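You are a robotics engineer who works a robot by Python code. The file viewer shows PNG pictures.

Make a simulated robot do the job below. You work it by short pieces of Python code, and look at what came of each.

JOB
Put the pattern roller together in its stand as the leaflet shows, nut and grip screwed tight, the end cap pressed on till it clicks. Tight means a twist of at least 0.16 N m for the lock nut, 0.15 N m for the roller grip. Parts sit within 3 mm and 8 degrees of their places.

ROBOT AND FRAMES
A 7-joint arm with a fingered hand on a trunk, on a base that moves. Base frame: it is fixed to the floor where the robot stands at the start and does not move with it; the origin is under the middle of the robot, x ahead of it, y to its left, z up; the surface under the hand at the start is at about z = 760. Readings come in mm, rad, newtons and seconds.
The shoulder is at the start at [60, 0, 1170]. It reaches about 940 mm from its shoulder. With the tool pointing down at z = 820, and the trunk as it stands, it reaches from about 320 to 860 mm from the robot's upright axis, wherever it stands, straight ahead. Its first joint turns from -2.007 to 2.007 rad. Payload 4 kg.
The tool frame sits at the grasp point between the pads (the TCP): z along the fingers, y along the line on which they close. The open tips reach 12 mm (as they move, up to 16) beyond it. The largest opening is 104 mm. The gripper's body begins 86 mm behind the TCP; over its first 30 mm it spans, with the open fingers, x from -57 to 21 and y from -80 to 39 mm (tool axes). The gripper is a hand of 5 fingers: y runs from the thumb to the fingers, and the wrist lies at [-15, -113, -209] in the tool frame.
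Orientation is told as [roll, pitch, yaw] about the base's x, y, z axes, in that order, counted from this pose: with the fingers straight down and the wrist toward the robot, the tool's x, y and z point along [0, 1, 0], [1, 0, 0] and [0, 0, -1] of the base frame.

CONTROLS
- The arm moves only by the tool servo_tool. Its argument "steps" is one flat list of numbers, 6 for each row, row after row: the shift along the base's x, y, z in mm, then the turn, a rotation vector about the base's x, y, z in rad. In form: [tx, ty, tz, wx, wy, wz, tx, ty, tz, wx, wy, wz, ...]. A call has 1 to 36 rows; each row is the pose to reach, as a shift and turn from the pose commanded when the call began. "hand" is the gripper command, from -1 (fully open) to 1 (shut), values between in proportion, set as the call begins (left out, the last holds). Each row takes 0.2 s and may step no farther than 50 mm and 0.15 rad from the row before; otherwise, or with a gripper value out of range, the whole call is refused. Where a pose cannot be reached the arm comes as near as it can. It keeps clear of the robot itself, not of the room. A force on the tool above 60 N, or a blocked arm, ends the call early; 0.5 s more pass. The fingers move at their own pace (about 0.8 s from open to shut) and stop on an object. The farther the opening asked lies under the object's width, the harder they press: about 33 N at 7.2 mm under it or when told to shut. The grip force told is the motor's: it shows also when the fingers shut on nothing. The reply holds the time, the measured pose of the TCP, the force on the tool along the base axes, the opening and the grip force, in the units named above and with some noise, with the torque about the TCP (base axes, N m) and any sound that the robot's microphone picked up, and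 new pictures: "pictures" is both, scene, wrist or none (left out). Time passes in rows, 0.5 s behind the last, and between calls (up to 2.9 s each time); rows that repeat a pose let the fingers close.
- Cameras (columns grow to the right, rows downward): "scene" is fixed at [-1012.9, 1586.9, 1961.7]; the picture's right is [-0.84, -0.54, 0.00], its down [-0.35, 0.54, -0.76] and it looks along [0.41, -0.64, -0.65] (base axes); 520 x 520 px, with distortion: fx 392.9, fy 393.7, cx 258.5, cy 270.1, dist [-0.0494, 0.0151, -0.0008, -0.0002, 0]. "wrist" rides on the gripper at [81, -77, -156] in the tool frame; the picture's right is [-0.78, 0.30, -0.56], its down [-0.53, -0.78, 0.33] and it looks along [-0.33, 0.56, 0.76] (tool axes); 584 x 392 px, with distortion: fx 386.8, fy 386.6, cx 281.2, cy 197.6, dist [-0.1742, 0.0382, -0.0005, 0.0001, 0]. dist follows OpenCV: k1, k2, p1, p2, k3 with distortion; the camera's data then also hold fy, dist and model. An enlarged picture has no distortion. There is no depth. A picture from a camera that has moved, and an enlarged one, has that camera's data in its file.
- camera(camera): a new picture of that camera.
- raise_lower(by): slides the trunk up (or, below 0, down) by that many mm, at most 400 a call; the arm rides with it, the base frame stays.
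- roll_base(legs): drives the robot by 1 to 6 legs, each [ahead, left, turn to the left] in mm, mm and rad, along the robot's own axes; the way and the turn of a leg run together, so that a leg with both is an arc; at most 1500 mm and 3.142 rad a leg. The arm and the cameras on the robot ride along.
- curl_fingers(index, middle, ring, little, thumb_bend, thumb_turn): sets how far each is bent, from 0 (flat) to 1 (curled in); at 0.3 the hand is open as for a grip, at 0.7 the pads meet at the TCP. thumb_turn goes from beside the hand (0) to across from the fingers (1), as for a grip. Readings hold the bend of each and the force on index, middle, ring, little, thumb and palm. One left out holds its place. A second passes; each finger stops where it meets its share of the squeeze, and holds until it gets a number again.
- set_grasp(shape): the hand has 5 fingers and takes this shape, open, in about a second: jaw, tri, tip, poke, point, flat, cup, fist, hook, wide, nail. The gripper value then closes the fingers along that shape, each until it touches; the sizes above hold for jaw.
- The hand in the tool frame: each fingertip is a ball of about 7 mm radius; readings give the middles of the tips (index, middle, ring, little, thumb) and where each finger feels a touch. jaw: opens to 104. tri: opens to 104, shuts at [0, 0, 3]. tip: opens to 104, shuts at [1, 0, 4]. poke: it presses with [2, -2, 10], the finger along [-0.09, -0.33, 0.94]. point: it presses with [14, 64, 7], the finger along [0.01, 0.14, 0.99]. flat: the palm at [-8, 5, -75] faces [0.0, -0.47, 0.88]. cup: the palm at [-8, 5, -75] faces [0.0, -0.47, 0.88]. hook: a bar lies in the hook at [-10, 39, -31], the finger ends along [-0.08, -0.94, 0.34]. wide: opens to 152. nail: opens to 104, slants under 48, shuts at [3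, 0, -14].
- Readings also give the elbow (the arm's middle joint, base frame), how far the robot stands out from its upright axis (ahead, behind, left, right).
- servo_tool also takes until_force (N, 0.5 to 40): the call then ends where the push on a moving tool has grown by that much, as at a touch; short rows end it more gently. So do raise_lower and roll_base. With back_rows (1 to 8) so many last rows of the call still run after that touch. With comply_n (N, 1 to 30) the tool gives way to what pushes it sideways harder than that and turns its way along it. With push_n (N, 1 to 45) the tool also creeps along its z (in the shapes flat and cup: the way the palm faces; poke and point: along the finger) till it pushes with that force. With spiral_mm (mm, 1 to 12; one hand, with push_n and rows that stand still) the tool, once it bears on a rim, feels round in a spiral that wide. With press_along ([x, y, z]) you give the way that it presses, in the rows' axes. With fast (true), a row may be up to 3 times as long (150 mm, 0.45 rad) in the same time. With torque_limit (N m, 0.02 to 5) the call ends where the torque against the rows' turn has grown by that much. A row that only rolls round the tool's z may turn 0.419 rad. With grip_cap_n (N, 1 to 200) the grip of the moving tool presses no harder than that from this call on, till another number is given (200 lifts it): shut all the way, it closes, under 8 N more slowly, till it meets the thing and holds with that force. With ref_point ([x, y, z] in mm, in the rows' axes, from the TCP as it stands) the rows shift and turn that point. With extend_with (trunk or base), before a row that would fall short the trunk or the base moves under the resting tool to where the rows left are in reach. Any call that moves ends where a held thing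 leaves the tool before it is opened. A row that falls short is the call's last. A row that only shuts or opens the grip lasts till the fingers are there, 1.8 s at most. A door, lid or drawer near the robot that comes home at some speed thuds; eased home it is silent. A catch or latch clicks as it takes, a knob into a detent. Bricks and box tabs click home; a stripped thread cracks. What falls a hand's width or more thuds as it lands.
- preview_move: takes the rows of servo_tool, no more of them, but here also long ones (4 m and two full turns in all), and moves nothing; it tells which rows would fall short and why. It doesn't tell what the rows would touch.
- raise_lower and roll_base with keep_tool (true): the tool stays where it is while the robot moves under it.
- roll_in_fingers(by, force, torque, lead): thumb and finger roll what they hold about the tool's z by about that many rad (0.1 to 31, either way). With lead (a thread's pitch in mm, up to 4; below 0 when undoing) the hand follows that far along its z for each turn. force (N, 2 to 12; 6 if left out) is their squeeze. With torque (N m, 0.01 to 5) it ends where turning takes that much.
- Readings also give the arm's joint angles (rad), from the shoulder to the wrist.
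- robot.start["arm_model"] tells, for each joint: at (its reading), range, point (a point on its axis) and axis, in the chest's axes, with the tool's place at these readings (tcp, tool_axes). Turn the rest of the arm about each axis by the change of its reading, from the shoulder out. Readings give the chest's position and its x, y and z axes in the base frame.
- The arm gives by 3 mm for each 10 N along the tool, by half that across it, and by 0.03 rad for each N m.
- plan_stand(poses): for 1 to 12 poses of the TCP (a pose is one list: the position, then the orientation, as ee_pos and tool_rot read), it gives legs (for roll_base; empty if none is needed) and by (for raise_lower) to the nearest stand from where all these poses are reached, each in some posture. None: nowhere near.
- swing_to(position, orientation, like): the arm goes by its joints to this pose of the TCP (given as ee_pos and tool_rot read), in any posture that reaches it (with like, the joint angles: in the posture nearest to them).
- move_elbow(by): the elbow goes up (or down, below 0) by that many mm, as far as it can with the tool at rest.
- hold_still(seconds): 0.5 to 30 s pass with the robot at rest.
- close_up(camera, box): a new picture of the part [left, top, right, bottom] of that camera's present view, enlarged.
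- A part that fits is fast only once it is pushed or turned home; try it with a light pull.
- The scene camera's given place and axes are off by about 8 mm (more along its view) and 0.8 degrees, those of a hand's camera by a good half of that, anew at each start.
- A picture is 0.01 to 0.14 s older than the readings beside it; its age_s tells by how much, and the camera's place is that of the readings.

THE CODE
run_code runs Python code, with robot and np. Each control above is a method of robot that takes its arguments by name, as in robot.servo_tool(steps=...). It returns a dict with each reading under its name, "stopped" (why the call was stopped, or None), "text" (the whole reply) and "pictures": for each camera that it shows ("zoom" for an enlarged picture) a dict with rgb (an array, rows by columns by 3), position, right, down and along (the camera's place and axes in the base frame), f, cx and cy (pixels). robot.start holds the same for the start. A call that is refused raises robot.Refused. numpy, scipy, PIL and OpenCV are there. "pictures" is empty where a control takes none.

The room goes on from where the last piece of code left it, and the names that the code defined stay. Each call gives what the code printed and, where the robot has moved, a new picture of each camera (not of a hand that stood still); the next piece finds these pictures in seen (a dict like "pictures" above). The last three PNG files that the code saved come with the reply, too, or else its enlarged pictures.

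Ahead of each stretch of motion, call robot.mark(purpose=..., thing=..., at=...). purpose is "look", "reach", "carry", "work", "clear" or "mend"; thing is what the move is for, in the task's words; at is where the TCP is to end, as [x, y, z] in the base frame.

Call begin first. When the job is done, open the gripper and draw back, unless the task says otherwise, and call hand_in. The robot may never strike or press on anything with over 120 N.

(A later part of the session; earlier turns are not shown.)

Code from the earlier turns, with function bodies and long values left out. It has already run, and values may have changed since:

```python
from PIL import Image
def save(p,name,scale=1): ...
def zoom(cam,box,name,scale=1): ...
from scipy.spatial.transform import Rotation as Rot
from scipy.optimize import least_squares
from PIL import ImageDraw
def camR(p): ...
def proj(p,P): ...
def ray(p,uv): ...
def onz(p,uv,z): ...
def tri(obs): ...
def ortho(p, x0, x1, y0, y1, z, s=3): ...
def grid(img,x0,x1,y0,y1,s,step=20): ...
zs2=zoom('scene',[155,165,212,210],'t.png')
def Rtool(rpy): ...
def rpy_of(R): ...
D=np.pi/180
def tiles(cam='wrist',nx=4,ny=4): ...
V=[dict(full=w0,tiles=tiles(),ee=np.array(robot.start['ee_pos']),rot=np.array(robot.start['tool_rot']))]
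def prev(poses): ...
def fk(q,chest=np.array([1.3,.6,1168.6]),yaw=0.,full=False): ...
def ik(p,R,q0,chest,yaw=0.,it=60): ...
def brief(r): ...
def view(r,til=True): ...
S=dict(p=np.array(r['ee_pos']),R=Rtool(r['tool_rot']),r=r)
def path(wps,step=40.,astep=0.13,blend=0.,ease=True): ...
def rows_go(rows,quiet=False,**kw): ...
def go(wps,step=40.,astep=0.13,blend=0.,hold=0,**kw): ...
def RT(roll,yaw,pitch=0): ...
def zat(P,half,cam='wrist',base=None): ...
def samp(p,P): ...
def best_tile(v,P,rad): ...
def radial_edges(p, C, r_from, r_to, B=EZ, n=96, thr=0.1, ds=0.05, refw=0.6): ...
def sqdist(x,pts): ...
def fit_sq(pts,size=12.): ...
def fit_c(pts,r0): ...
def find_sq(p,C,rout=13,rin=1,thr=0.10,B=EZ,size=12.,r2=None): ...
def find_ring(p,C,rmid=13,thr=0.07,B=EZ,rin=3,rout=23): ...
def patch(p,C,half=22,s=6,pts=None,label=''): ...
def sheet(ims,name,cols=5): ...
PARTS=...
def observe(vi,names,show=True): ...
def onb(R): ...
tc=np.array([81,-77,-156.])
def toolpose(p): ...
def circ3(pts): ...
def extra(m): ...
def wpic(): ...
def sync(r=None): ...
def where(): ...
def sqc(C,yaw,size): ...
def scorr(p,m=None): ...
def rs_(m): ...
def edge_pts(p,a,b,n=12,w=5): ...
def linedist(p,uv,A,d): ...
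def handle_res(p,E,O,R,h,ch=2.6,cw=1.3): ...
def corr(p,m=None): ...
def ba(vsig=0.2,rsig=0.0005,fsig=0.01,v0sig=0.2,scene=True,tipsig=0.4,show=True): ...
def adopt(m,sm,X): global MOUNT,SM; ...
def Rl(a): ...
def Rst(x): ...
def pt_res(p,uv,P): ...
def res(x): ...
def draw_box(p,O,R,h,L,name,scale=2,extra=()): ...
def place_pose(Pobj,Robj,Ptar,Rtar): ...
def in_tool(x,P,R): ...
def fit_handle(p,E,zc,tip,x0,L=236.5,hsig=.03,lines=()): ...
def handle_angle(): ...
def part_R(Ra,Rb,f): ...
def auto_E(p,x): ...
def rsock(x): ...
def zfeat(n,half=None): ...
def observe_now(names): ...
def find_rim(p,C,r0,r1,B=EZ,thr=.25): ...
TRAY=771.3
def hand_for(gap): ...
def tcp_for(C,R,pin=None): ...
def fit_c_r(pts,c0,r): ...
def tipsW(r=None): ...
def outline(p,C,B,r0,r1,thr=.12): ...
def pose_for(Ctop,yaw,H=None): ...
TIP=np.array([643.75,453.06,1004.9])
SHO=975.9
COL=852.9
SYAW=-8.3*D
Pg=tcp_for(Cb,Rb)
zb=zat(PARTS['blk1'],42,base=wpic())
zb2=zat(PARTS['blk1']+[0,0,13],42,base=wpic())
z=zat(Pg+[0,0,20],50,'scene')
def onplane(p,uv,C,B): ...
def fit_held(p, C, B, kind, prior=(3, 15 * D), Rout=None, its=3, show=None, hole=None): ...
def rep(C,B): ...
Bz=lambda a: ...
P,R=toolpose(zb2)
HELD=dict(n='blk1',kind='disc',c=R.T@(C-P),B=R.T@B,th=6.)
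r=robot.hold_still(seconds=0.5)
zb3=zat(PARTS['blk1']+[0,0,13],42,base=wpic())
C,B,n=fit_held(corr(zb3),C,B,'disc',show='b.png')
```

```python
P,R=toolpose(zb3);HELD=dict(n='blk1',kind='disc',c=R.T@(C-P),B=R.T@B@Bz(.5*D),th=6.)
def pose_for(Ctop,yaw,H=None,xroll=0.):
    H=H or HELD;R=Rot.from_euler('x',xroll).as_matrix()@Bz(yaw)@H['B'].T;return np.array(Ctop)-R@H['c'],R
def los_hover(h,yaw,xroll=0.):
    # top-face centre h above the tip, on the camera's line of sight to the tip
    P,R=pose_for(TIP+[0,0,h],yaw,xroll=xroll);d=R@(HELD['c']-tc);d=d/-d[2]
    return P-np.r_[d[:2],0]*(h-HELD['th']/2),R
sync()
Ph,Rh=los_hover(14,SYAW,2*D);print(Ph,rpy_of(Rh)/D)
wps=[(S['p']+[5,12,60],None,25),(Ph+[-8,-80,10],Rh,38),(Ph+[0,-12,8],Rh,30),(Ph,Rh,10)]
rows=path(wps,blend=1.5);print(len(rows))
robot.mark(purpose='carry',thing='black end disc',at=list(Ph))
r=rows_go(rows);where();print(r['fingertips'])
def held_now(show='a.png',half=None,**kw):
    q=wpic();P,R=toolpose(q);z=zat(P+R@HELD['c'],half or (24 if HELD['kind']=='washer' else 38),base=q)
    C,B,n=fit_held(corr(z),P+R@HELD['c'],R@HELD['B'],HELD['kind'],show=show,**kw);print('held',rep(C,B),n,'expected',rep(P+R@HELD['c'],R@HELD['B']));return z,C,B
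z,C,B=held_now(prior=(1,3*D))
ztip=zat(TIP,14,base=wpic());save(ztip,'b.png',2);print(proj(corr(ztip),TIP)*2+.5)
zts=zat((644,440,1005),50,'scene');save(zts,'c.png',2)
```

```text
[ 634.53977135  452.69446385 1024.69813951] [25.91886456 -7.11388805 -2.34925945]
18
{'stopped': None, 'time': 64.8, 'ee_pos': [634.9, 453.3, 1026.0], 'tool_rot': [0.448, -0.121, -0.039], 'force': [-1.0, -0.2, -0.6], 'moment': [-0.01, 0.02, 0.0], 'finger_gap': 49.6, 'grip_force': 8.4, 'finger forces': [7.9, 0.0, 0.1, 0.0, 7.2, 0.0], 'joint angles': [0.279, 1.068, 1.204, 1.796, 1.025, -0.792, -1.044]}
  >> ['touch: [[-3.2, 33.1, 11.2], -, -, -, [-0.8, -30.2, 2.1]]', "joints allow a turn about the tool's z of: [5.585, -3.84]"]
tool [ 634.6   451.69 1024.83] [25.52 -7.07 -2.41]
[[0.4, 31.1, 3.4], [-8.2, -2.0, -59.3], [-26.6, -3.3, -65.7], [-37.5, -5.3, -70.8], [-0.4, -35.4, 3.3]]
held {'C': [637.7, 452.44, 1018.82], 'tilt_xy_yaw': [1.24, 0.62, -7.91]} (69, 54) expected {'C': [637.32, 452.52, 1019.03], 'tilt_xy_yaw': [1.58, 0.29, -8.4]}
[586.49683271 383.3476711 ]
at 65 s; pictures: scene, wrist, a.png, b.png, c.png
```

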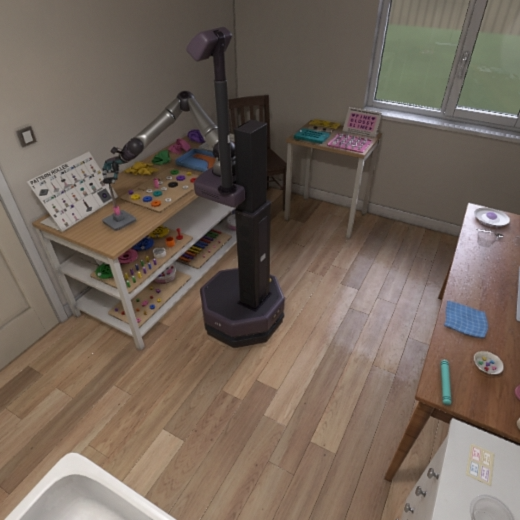

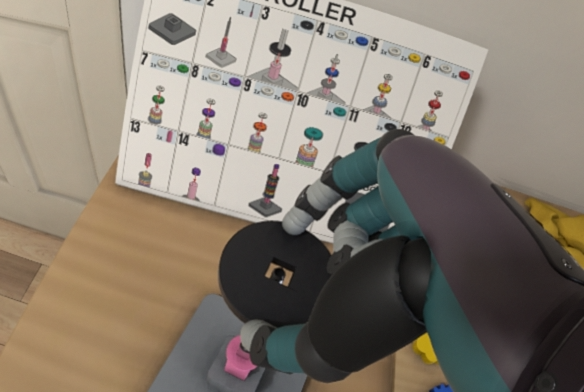

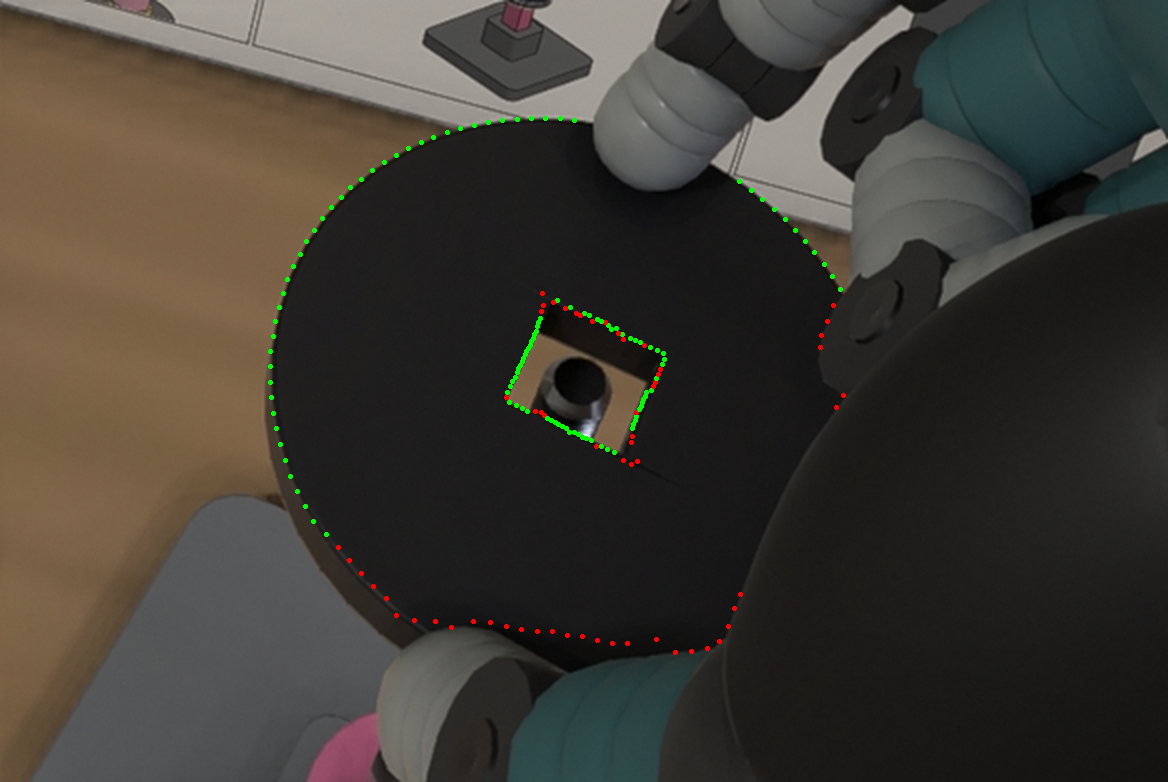

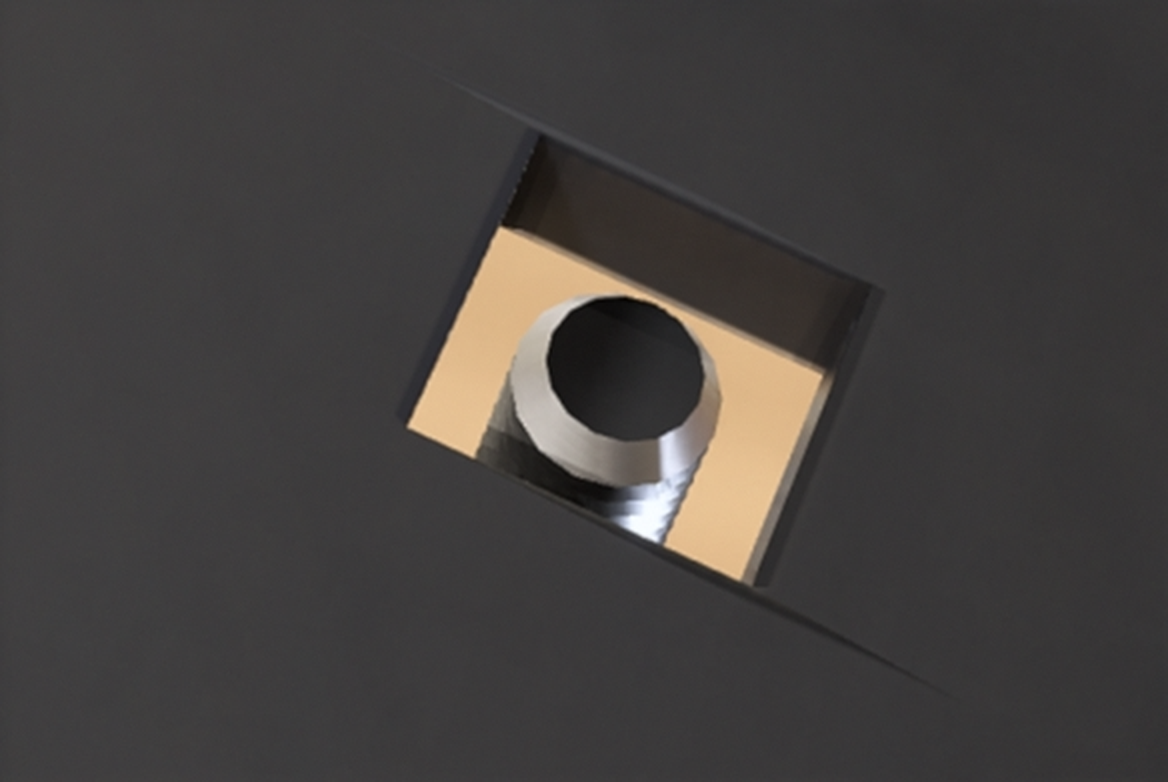

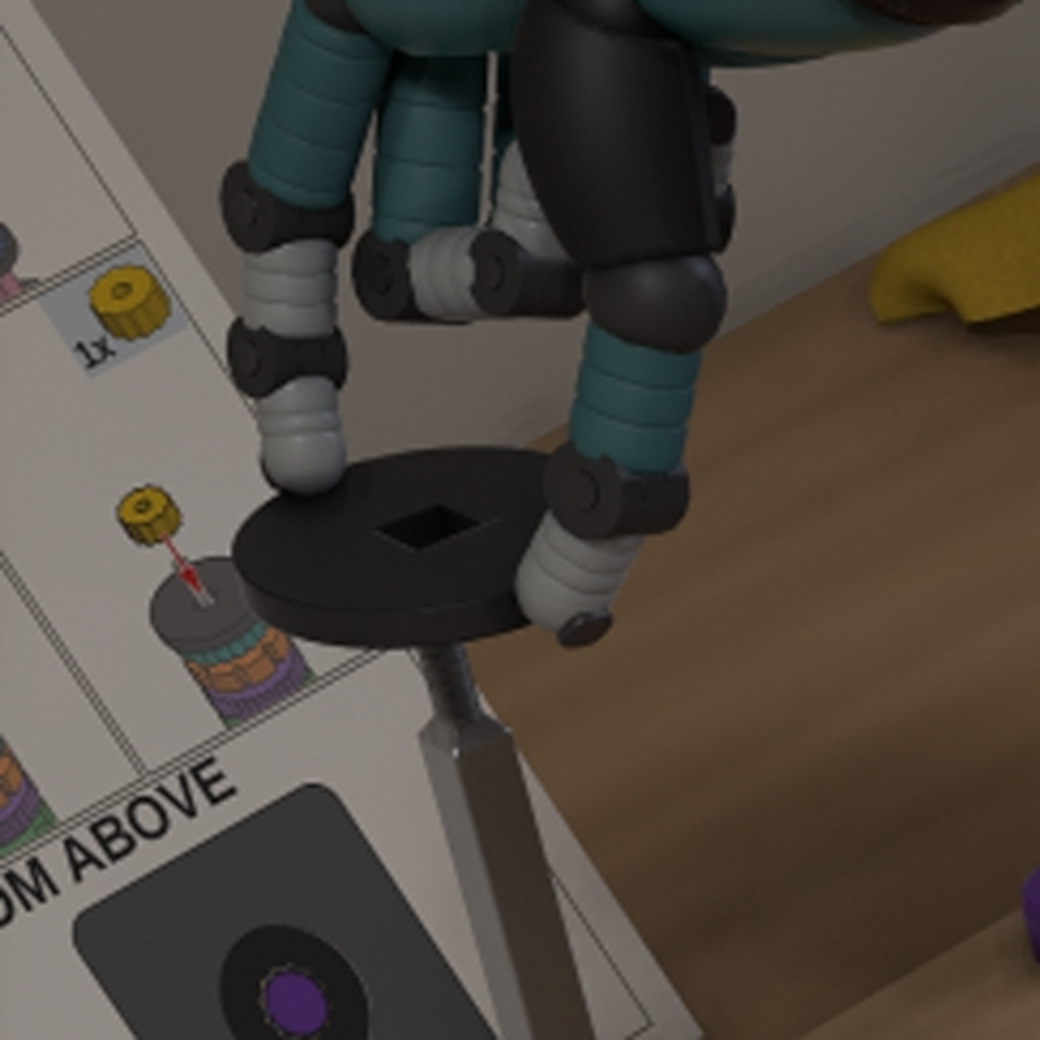

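```python
def find_tip(z,guess=None):
    p=corr(z);g=np.array(TIP if guess is None else guess,float);best=None
    a=np.arange(48)*2*np.pi/48;dirs=np.c_[np.cos(a),np.sin(a),np.zeros(48)]
    gx=np.arange(-4,4.01,.15);G=np.stack(np.meshgrid(gx,gx,indexing='ij'),-1).reshape(-1,2);Cc=g+np.c_[G,np.zeros(len(G))]
    L=lambda r:np.log(samp(p,Cc[:,None,:]+r*dirs[None]).mean(-1)+15)
    a0,a1,a2=L(1.5),L(2.6),L(3.25)
    sc=np.minimum(np.abs(a2-a1),.5).mean(1)-1.0*np.abs(a1-a0).mean(1)-0.5*a1.std(1)
    k=sc.argmax();return Cc[k],float(sc[k])
T,sc_=find_tip(ztip);print(T,sc_,onz(corr(ztip),np.array((625,368))/2-.25,TIP[2]))
hc=onplane(corr(ztip),np.array([(540,135),(872,287),(752,585),(407,428)])/2-.25,C,B);print(hc,hc.mean(0),np.linalg.norm(hc-np.roll(hc,1,0),axis=1))
Cc=C+B[:,:2]@hc.mean(0);dxy=(T-Cc)[:2];print('dxy',dxy)
h0=Cc[2]-TIP[2]
robot.mark(purpose='work',thing='black end disc',at=list(S['p']+[*dxy,-h0-45]))
rows=[[*(dxy*.7),-2,0,0,0],[*dxy,-5,0,0,0]]+[[*dxy,-z,0,0,0] for z in np.arange(9,h0+45,4.5)]
r=rows_go(rows,until_force=3);where();print(r['fingertips'])
z,C,B=held_now(prior=(1,3*D))
zts=zat((644,440,980),50,'scene');save(zts,'c.png',2)
```

```text
[ 644.7   451.76 1004.9 ] 0.3128507435321808 [ 644.85622233  451.84173543 1004.9       ]
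[[ 6.04946856  6.32980251]
 [ 6.26506759 -6.41434781]
 [-6.34552932 -6.60752487]
 [-6.63776835  6.08068222]] [-0.16719038 -0.15284699] [12.68968248 12.74597389 12.61207643 12.69157212]
dxy [ 7.18732165 -0.55094388]
{'stopped': None, 'time': 68.3, 'ee_pos': [642.8, 452.2, 967.3], 'tool_rot': [0.448, -0.121, -0.039], 'force': [-0.9, -0.2, -0.4], 'moment': [0.05, 0.0, 0.0], 'finger_gap': 49.6, 'grip_force': 8.0, 'finger forces': [7.7, 0.0, 0.0, 0.0, 7.3, 0.0], 'joint angles': [0.251, 1.196, 1.131, 1.772, 0.846, -0.791, -0.958]}
  >> ['touch: [[-3.5, 33.1, 11.2], -, -, -, [-1.2, -30.6, 3.9]]', "joints allow a turn about the tool's z of: [5.585, -3.84]"]
tool [642.06 450.96 966.53] [25.62 -7.01 -2.37]
[[0.4, 31.1, 3.4], [-8.2, -2.0, -59.3], [-26.6, -3.3, -65.7], [-37.5, -5.3, -70.8], [-0.4, -35.4, 3.3]]
held {'C': [658.37, 454.65, 937.98], 'tilt_xy_yaw': [1.73, -9.28, -33.45]} (10, 55) expected {'C': [644.77, 451.8, 960.72], 'tilt_xy_yaw': [1.67, 0.36, -8.36]}
at 68 s; pictures: scene, wrist, a.png, c.png
```

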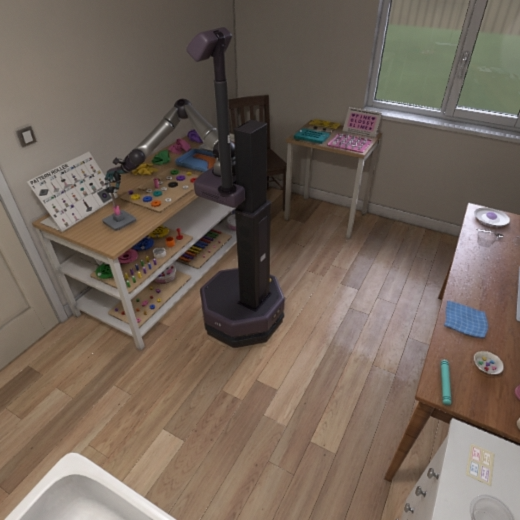

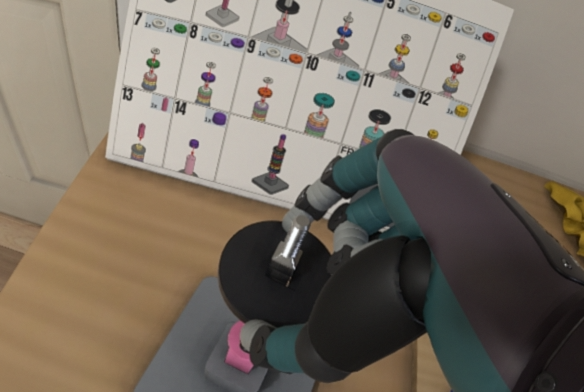

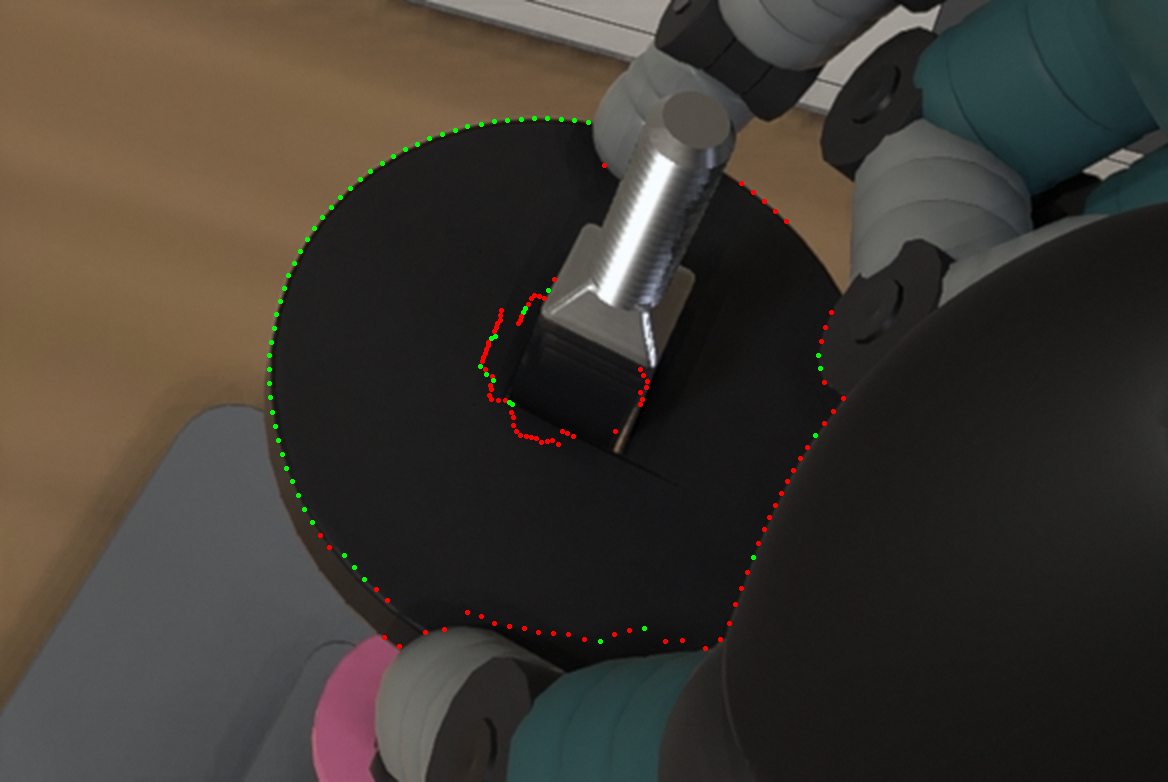

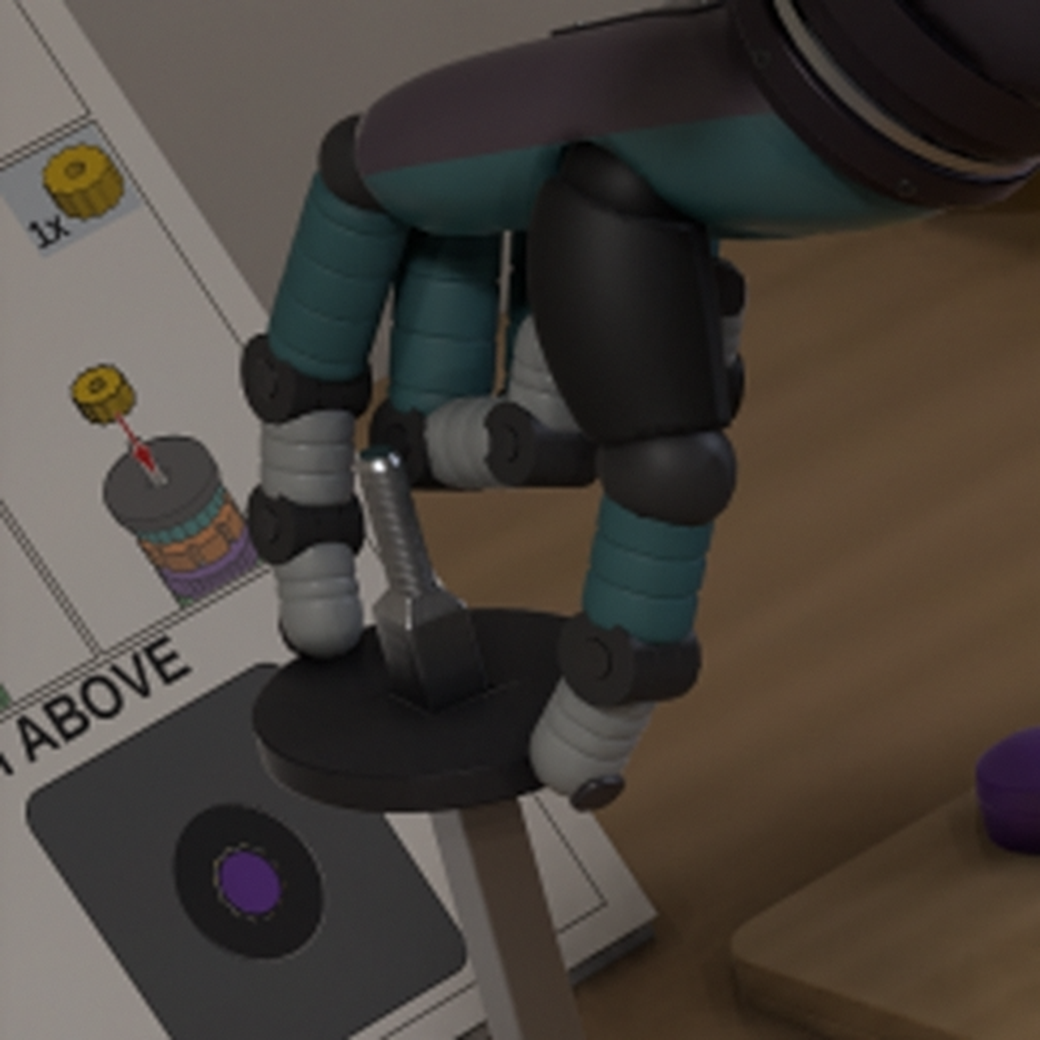

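```python
P,R=toolpose(wpic());dz=(P+R@HELD['c'])[2]-(COL+6)+1.5;print(dz)
robot.mark(purpose='work',thing='black end disc',at=list(P-[0,0,dz]))
n=int(np.ceil(dz/5));rows=[[-.6*k/n,0,-dz*k/n,0,0,0] for k in range(1,n+1)]
r=rows_go(rows,until_force=2.5);P,R=where();print(P+R@HELD['c'])
zts=zat((644,430,920),100,'scene');save(zts,'c.png',2)
```

```text
103.31939992894888
{'stopped': "stopped in row 21: the force on the tool changed by as much as was asked; the commanded pose now lies on the row's line, as far along as the tool got", 'time': 73.4, 'ee_pos': [640.0, 451.5, 867.5], 'tool_rot': [0.448, -0.121, -0.039], 'force': [-1.0, -0.3, 0.8], 'moment': [0.02, 0.0, 0.01], 'finger_gap': 49.7, 'grip_force': 7.9, 'finger forces': [8.7, 0.0, 0.0, 0.0, 7.4, 0.0], 'joint angles': [0.215, 1.429, 1.037, 1.709, 0.557, -0.819, -0.833]}
  >> ['touch: [[-3.5, 31.9, 10.5], -, -, -, [-0.3, -30.0, 3.1]]', "joints allow a turn about the tool's z of: [4.363, -3.665]", "stopped in row 21: the force on the tool changed by as much as was asked; the commanded pose now lies on the row's line, as far along as the tool got"]
tool [641.24 450.35 865.24] [25.5  -7.01 -2.34]
[643.94980297 451.17134389 859.42555537]
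at 73 s; pictures: scene, wrist, c.png
```

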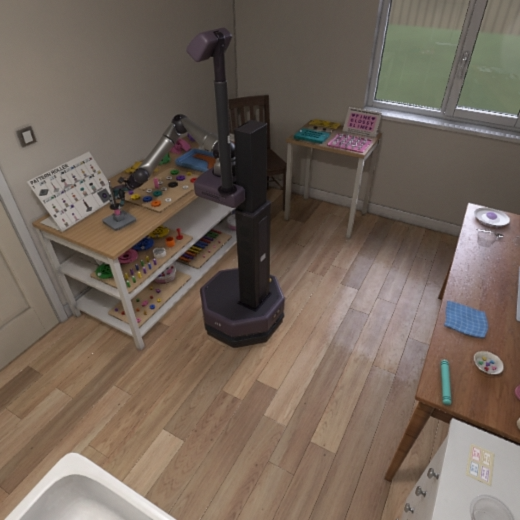

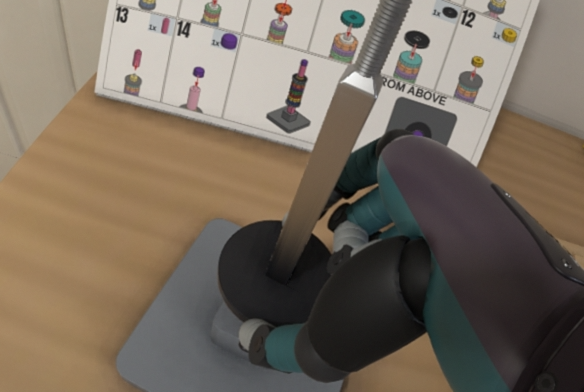

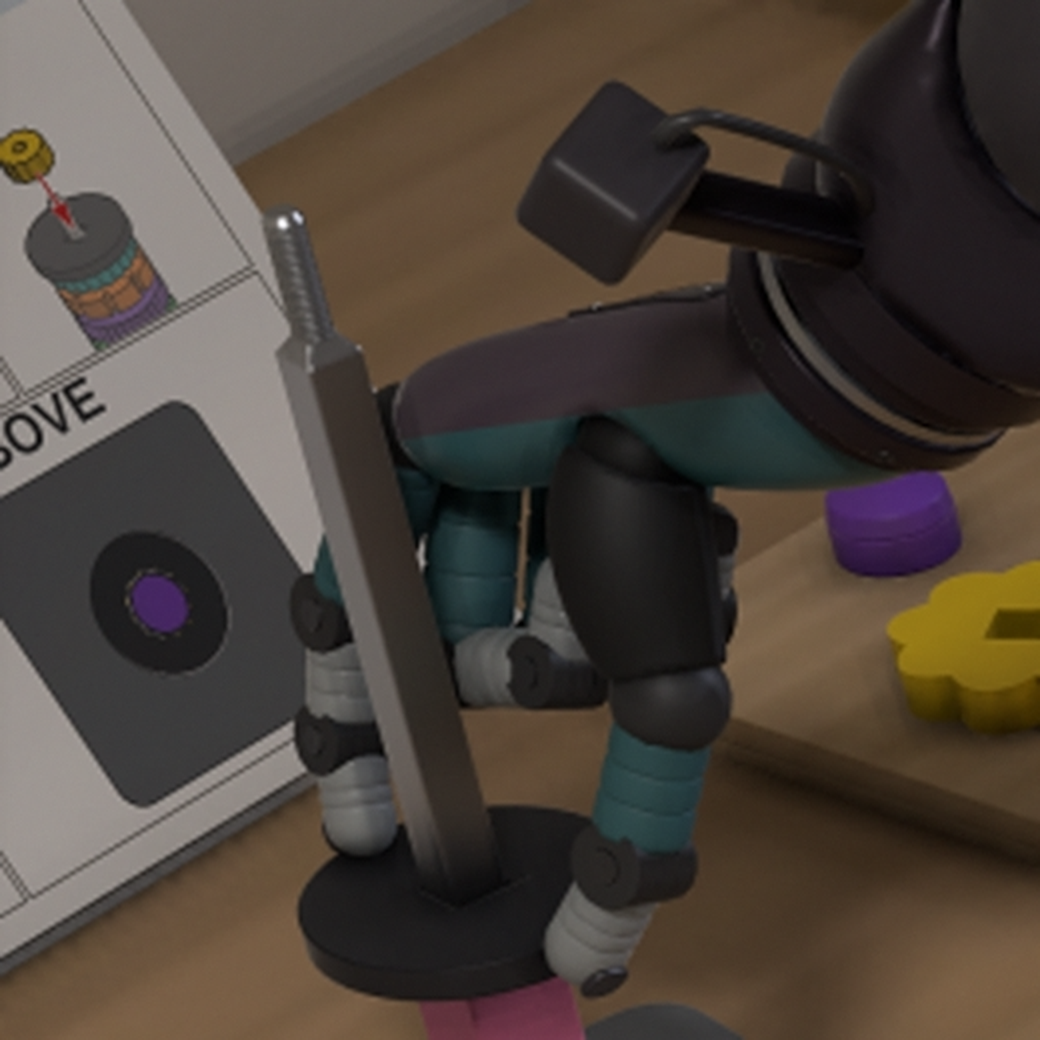

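```python
HY=dict(yellow=32.3,blue=-1.0,teal=-11.0,orange=-15.2,purple=-25.6,green=37.2)
ims=[]
zsr=zs2
for n,vi in (('blue',1),('yellow',3),('teal',0),('orange',0),('purple',1)):
    p=corr(best_tile(V[vi],PARTS[n],38));ims.append(patch(p,PARTS[n],36,4,label=n))
for n in ('green','red'):
    ims.append(patch(scorr(zs2),PARTS[n],36,4,label=n))
ims.append(patch(scorr(zs2),[*PARTS['nut'][:2],786],36,4,label='nut'))
sheet(ims,'a.png',4)
print(PARTS['red'],PARTS['green'])
```

```text
Traceback (most recent call last):
  File "code59", line 6, in <module>
    p=corr(best_tile(V[vi],PARTS[n],38));ims.append(patch(p,PARTS[n],36,4,label=n))
  File "code25", line 4, in corr
    q=dict(p.get('raw',p));q['raw']=p.get('raw',p);R=onb(camR(q))
           ^^^^^
AttributeError: 'NoneType' object has no attribute 'get'
at 73 s; pictures: none, as the robot has not moved
```

```python
ims=[]
for n,vi in (('blue',1),('yellow',3),('teal',0),('orange',0),('purple',1)):
    p=corr(best_tile(V[vi],PARTS[n],30) or V[vi]['full']);C=find_sq(p,PARTS[n])['C'];ims.append(patch(p,C,36,4,label=n))
for n in ('green','red'):
    ims.append(patch(scorr(zs2),PARTS[n],36,4,label=n))
ims.append(patch(scorr(zs2),[*PARTS['nut'][:2],786],36,4,label='nut'))
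sheet(ims,'a.png',4)
print(PARTS['red'],PARTS['green'])
```

```text
[ 577.76052536 -121.6690196   782.5       ] [ 764.50723753 -141.0389092   782.08197672]
at 73 s; pictures: a.png
```

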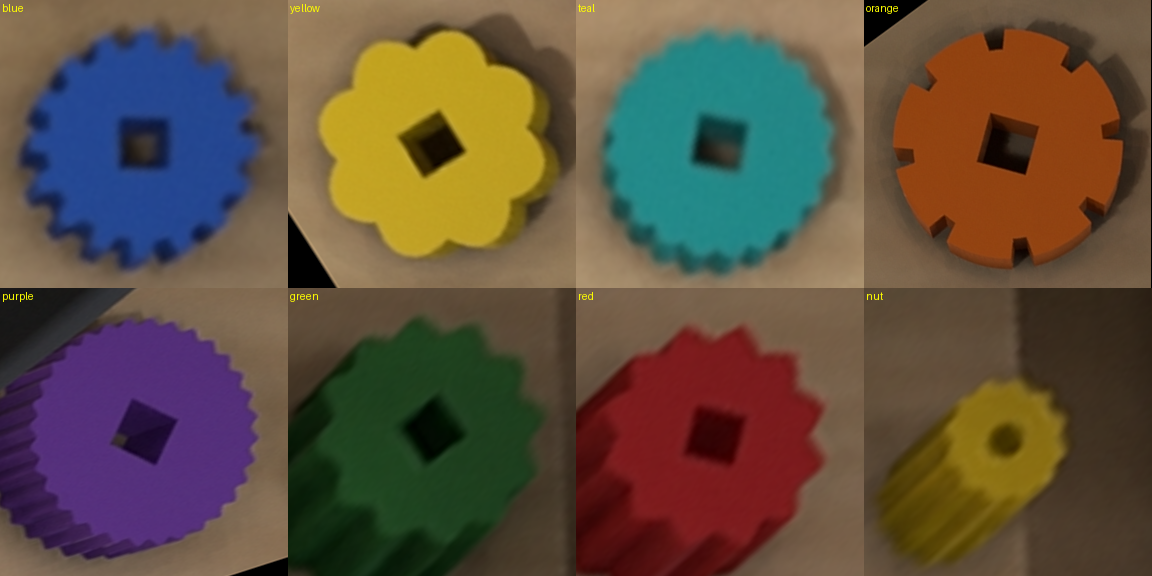

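```python
STACK=[COL+6.0]
def release_and_reach(n,yaw,gap,label,up=5.,pin=None,rel_gap=None,roll=25,pitch=-1.2,via=None,stop_high=None):
    sync();R=RT(roll,yaw,pitch);C=np.array([*PARTS[n][:2],TRAY+8.1]);Pg=tcp_for(C,R,pin)
    side=S['R'][:,0].copy();side[2]=0;side/=np.linalg.norm(side)
    p1=S['p']-side*42+[0,0,10]
    robot.mark(purpose='clear',thing=HELD['n'] if HELD else label,at=list(p1))
    if HELD: rows_go([[0]*6],hand=hand_for(max(gap,rel_gap or 0)),quiet=True)
    zt=max(850,min(p1[2],900))
    wps=[(p1,None,22)]+(via or [])+[(np.r_[Pg[:2]+0.12*(p1-Pg)[:2],zt],R,45)]
    wps+=[(Pg+[0,0,stop_high],R,30)] if stop_high else [(Pg+[0,0,28],R,30),(Pg+[0,0,up],R,13)]
    rows=path(wps,blend=1.2)
    pv=robot.preview_move(steps=[float(x) for x in rows.ravel()])['text']
    if 'every row' not in pv: print(pv);return None
    robot.mark(purpose='reach',thing=label,at=list(Pg))
    r=rows_go(rows,hand=hand_for(gap),quiet=True);print(r['stopped'],r['force'],r['finger_gap'],r['finger forces'],r['joint angles'],[l for l in r['text'].split('\n') if 'sound' in l or 'heard' in l]);return r
def look_part(n,show='a.png'):
    q=wpic();C=np.array(PARTS[n],float);w=n[0]=='w';z=zat(C,26 if w else 36,base=q);p=corr(z)
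    f=find_ring(p,C) if w else find_sq(p,C,thr=.15 if n[:3]=='blk' else .10)
    if show: save(z,show)
    if f is None or f['n']<60: print('not found',f and f['n']);return None
    a,b=tipsW();print(n,np.round(f['C'],1),'moved',np.round(f['C']-C,1)[:2],'yaw',round(f.get('yaw',0)/D,1),'n',f['n'],'tips',np.round(a,1),np.round(b,1),'off',np.round(f['C']-(a+b)/2,1))
    f['z']=z;return f
PIN=np.array([0.,-0.8,3.6])
HELD['n']='black end disc'
r=release_and_reach('blue',9,68,'blue wheel',rel_gap=74)
f=look_part('blue')
zts=zat((644,452,900),75,'scene');save(zts,'c.png')
```

```text
None [-0.2, 0.0, 0.6] 68.9 [0.0, 0.1, 0.0, 0.0, 0.0, 0.0] [0.691, 1.449, 0.805, 1.6, 0.407, -0.105, -1.087] []
blue [665.3 211.  782.1] moved [-0.5 -0. ] yaw -1.1 n 96 tips [705.3 217.4 786.8] [623.7 204.2 786. ] off [ 0.8  0.2 -4.3]
at 78 s; pictures: scene, wrist, a.png, c.png
```

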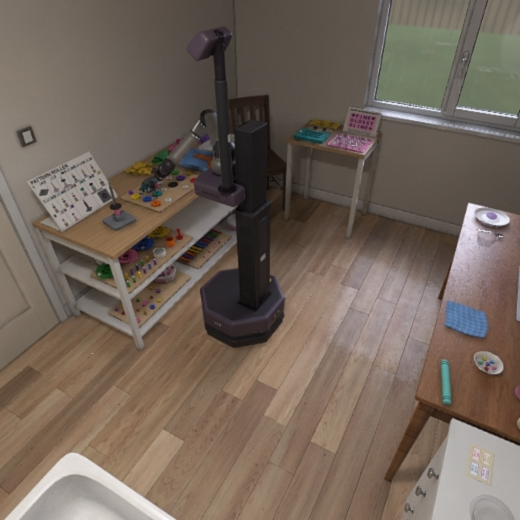

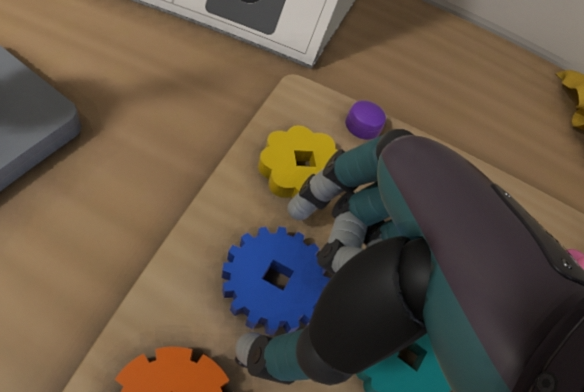

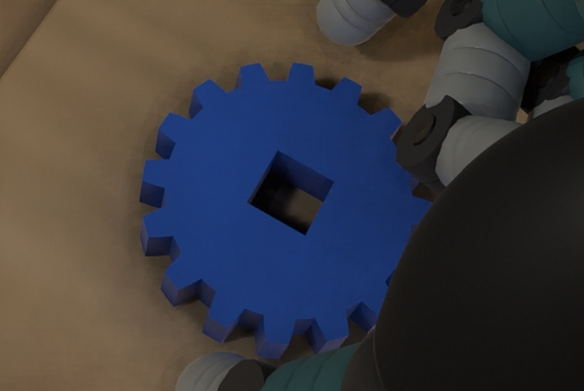

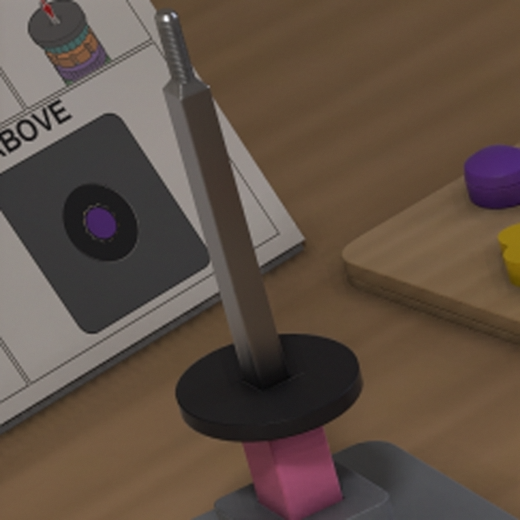

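```python
def touch_down(f,bias=-2.3,extra=3.,uf=1.8):
    a,b=tipsW();u=(a-b)/np.linalg.norm(a-b);d=f['C']-((a+b)/2+u*bias);dz=(a[2]+b[2])/2-(TRAY+8.1)+extra
    n=max(3,int(np.ceil(dz/2)));rows=[[*(d[:2]*min(1,k/1.5)),-dz*k/n,0,0,0] for k in range(1,n+1)]
    r=rows_go(rows,until_force=uf,quiet=True);a,b=tipsW();print('touch' if r['stopped'] else 'no touch',r['force'],r['finger forces'],np.round(a,1),np.round(b,1));return r
def close_on(cap=8,push=None,n=4):
    kw=dict(push_n=push,press_along=[0,0,-1]) if push else {}
    r=rows_go([[0]*6]*n,hand=1,grip_cap_n=cap,quiet=True,**kw)
    for i in range(2):
        if min(r['finger forces'][0],r['finger forces'][4])>.7*cap: break
        r=robot.hold_still(seconds=.5);S['r']=r
    print('gap',r['finger_gap'],r['finger forces'],r['force'],r['fingertips'][0],r['fingertips'][4],r.get('touch'));return r
def register(n,label,th,show='a.png'):
    global HELD
    f=look_part(n,show)
    if f is None: return None
    P,R=toolpose(f['z']);w=n[0]=='w'
    HELD=dict(n=label,key=n,kind='washer' if w else 'disc' if n[:3]=='blk' else 'wheel',c=R.T@(f['C']-P),B=R.T@Bz(f.get('yaw',0.)),th=th,Rout=None)
    if HELD['kind']=='wheel':
        from scipy.spatial import cKDTree
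        pts=radial_edges(f['p'],f['C'],18,33,Bz(f['yaw']),n=1440,thr=.10);rr=np.linalg.norm(pts,axis=1);pts=pts[(rr>22)&(rr<29.5)];T=cKDTree(pts)
        HELD['Rout']=lambda b:T.query(b)[0]
    print('in tool',np.round(HELD['c'],1));return f
robot.mark(purpose='reach',thing='blue wheel',at=list(S['p']-[0,0,6]))
touch_down(f);close_on(8);f=register('blue','blue wheel',11.)
```

```text
touch [0.2, -0.3, -0.5] [0.0, 0.0, 0.0, 0.0, 0.3, 0.1] [709.7 218.3 781.4] [628.  205.1 780.8]
gap 50.2 [7.6, 0.1, 0.1, 0.0, 8.2, 0.0] [0.0, -0.8, 0.3] [-0.6, 31.9, 4.0] [-0.5, -33.9, 3.4] [[-1.1, 26.2, 3.8], None, None, None, [-0.7, -29.2, 2.8]]
blue [669.6 211.  782.1] moved [ 3.8 -0.1] yaw -1.3 n 96 tips [700.8 216.3 781. ] [635.8 205.9 780.2] off [ 1.3 -0.1  1.5]
in tool [-0.2  0.3  2.2]
at 82 s; pictures: scene, wrist, a.png
```

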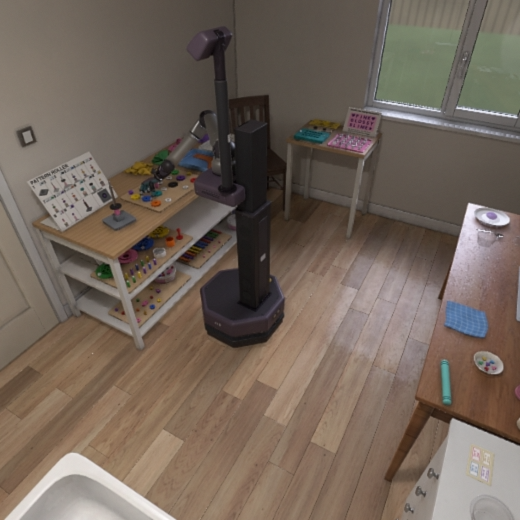

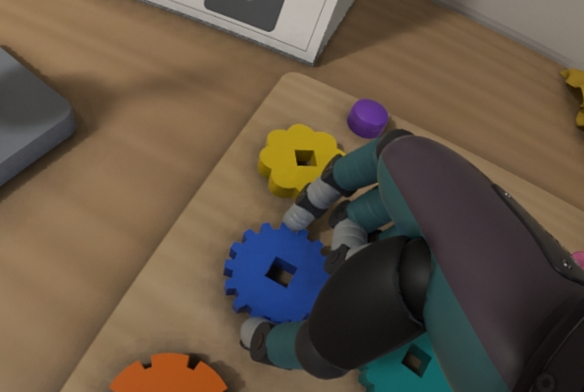

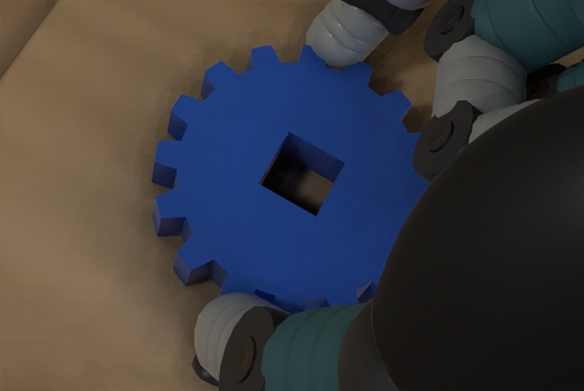

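```python
def best_yaw(pref=0.):
    c=[(abs(rpy_of(pose_for(TIP,SYAW+k*np.pi/2)[1])[2]-pref*D),SYAW+k*np.pi/2) for k in range(-2,3)];return min(c)[1]
def carry(yaw=None,xroll=1.0*D,via=None):
    sync();yaw=best_yaw() if yaw is None else yaw;HELD['yaw']=yaw;HELD['xroll']=xroll
    Ph,Rh=los_hover(HELD['th']+7,yaw,xroll)
    u=Ph-S['p'];u[2]=0;u/=np.linalg.norm(u)
    wps=[(S['p']+[0,0,12],None,9),(S['p']+u*12+[0,0,75],None,32)]+(via or [])+[(Ph-u*75+[0,0,10],Rh,45),(Ph-u*10+[0,0,7],Rh,32),(Ph,Rh,10)]
    rows=path(wps,blend=1.2)
    pv=robot.preview_move(steps=[float(x) for x in rows.ravel()])['text']
    if 'every row' not in pv: print(pv);return None
    robot.mark(purpose='carry',thing=HELD['n'],at=list(Ph))
    r=rows_go(rows,quiet=True);print(r['stopped'],'gap',r['finger_gap'],r['finger forces'],r['joint angles'],np.round(np.array(r['tool_rot'])/D,1),r.get('touch'));return r
def aim(show=True):
    kw=dict(Rout=HELD['Rout']) if HELD['kind']=='wheel' else {}
    z,C,B=held_now(show=None,half=34 if HELD['kind']!='washer' else 24,prior=(1,4*D),**kw)
    zt=zat(TIP,12,base=wpic());T,sc=find_tip(zt);print('tip',np.round(T,2),round(sc,2),'d',np.round(T-C,2))
    if show:
        ims=[]
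        for zz in (z,zt):
            im=Image.fromarray(zz['rgb']);d=ImageDraw.Draw(im);p=corr(zz);a=np.arange(0,6.3,.3)
            for u in proj(p,T+2.93*np.c_[np.cos(a),np.sin(a),0*a]): d.ellipse([u[0]-1,u[1]-1,u[0]+1,u[1]+1],fill=(255,0,0))
            a2=np.arange(0,6.3,.2)
            Q=C+(8.75*np.c_[np.cos(a2),np.sin(a2)] if HELD['kind']=='washer' else np.array([[1,1],[1,-1],[-1,-1],[-1,1]])*6.35)@B[:,:2].T
            for u in proj(p,Q): d.ellipse([u[0]-1.5,u[1]-1.5,u[0]+1.5,u[1]+1.5],fill=(0,255,0))
            ims.append(im)
        sheet(ims,'a.png',2)
    return T,C,B
r=carry();T,C,B=aim()
```

```text
None gap 50.1 [7.7, 0.0, 0.0, 0.1, 7.6, 0.0] [-0.38, 0.641, 0.134, 1.721, 1.093, -0.012, -0.524] [26.2 -1.2  1.8] [[0.1, 27.0, 3.9], None, None, None, [-1.4, -29.6, 2.9]]
held {'C': [639.94, 451.79, 1022.2], 'tilt_xy_yaw': [1.22, -0.25, -8.35]} (96, 157) expected {'C': [639.83, 451.88, 1022.79], 'tilt_xy_yaw': [0.9, 0.12, -8.37]}
tip [ 644.55  453.11 1004.9 ] 0.32 d [  4.61   1.32 -17.3 ]
at 86 s; pictures: scene, wrist, a.png
```

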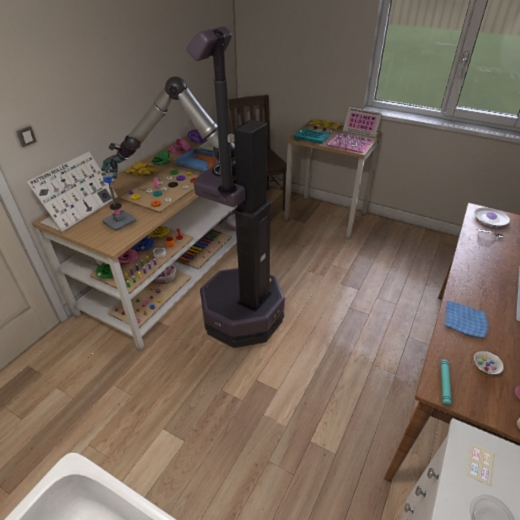

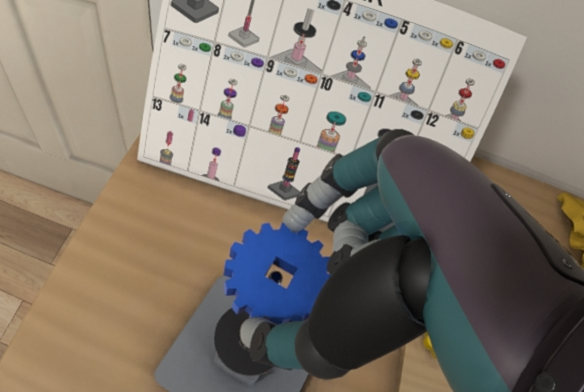

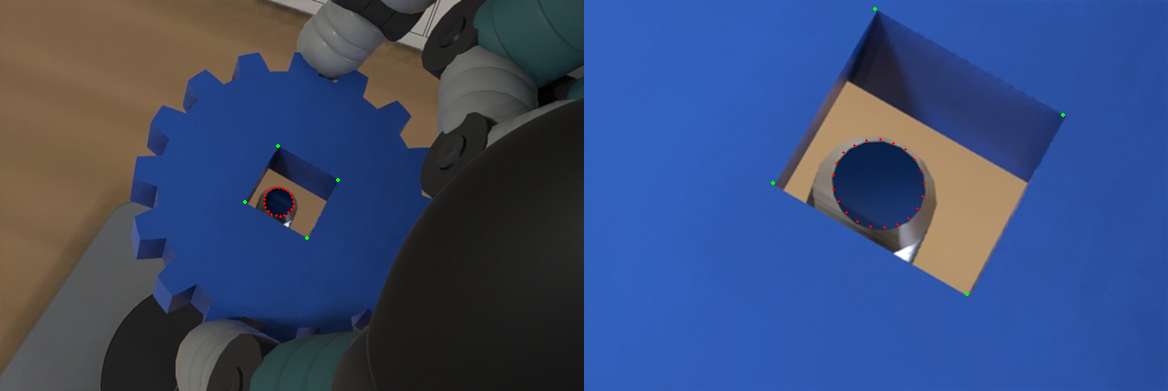

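```python
def thread(T,C,B,uf=3):
    th=HELD['th'];dxy=(T-C)[:2];seat=STACK[-1]+th
    dyaw=0. if HELD['kind']=='washer' else (HELD['yaw']-Rot.from_matrix(B).as_euler('xyz')[2]+np.pi/4)%(np.pi/2)-np.pi/4
    if abs(dyaw)<.7*D: dyaw=0.
    zA=SHO+th-10      # underside 10 mm onto the square
    if zA-seat<25: zA=seat-1.5;last=True
    else: last=False
    robot.mark(purpose='work',thing=HELD['n'],at=list(S['p']+[*dxy,seat-C[2]]))
    dz=C[2]-zA;n=int(np.ceil((dz-4.5)/4.8))
    rows=[[*(dxy*.7),-2,0,0,dyaw*.7],[*dxy,-4.5,0,0,dyaw]]+[[*dxy,-4.5-(dz-4.5)*k/n,0,0,dyaw] for k in range(1,n+1)]
    z0=toolpose(wpic())[0][2];r=rows_go(rows,until_force=uf,quiet=True);ztop=C[2]+toolpose(wpic())[0][2]-z0
    print('A',r['stopped'] and r['stopped'][:18],r['force'],'top',round(ztop,1),'seat',seat,r['finger_gap'],r['finger forces'])
    if r['stopped'] and ztop>seat+3: return False
    if not last:
        dz=ztop-(seat+1.2);sync();r=go([(S['p']+[-.4,-.2,-dz+8],None,16),(S['p']+[-.4,-.2,-dz],None,7)],blend=1,quiet=True)
        ztop=C[2]+toolpose(wpic())[0][2]-z0;print('B',r['stopped'],r['force'],'top',round(ztop,1),r['finger_gap'],r['finger forces'])
        if r['stopped']: return False
    STACK.append(seat);return True
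ok=thread(T,C,B);print(ok)
zts=zat((644,452,900),75,'scene');save(zts,'c.png')
```

```text
A None [-0.4, 0.7, 0.0] top 977.1 seat 869.9 50.1 [7.7, 0.0, 0.0, 0.0, 7.6, 0.0]
B None [0.6, 0.1, 0.1] top 870.7 50.1 [8.2, 0.1, 0.0, 0.1, 7.7, 0.1]
True
at 91 s; pictures: scene, wrist, c.png
```

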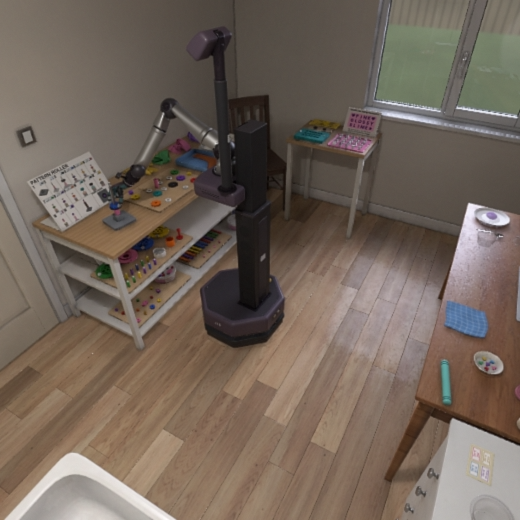

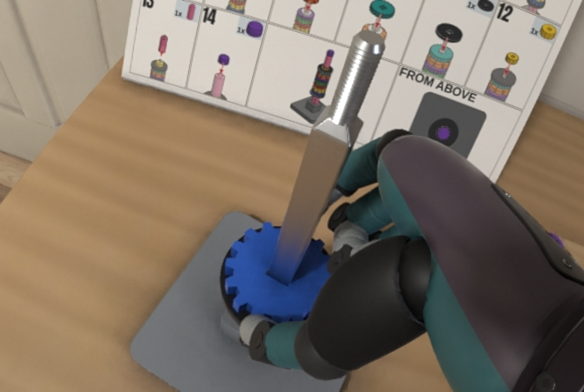

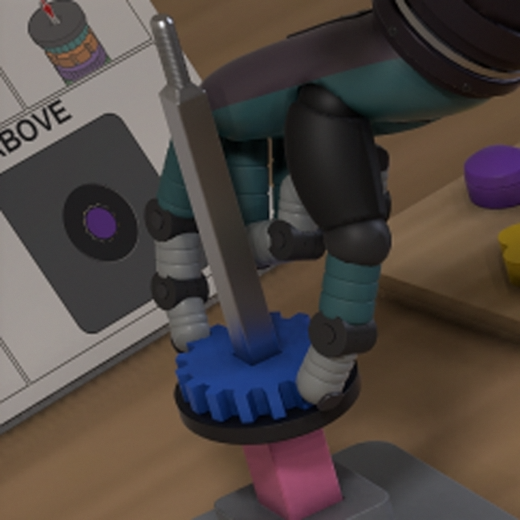

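```python
r=release_and_reach('w3',5,68,'washer',stop_high=45)
r=robot.set_grasp(shape='nail');S['r']=r;print(r['fingertips'],r['bend'],r['finger_gap'])
HELD=None
f=look_part('w3',None)
sync();Pg=tcp_for([*f['C'][:2],TRAY+8.1],S['R'],[1.5,-.5,-2])
r=go([(Pg+[0,0,14],None,14)],blend=1,hand=hand_for(46),quiet=True);print(r['fingertips'],r['bend'],r['finger_gap'])
f=look_part('w3')
z=zat(Pg+[0,0,20],45,'scene');save(z,'b.png',2)
```

```text
None [0.5, 0.1, 0.0] 66.7 [0.0, 0.0, 0.1, 0.1, 0.0, 0.1] [0.977, 1.281, 0.773, 2.005, -0.122, -0.236, -0.6] []
[[0.2, 57.6, 1.8], [-8.1, -4.2, -48.1], [-24.3, -6.9, -54.8], [-37.4, -8.1, -62.0], [-0.6, -58.3, 2.4]] [0.3, 0.93, 0.95, 0.96, 0.34, 0.98] 97.7
w3 [552.9 152.3 777.2] moved [-1.6 -0.5] yaw 0.0 n 81 tips [614.6 155.9 828.1] [499.2 145.5 824.9] off [ -4.    1.5 -49.3]
[[0.7, 29.9, -11.8], [-9.6, -4.2, -48.2], [-24.9, -7.7, -56.5], [-36.6, -7.9, -62.1], [1.3, -30.5, -13.7]] [0.6, 0.93, 0.95, 0.97, 0.4, 1.0] 46.8
w3 [554.7 153.7 777.2] moved [0.2 1. ] yaw 0.0 n 78 tips [582.7 151.9 802.6] [522.5 146.6 803.2] off [  2.    4.4 -25.7]
at 99 s; pictures: scene, wrist, a.png, b.png
```

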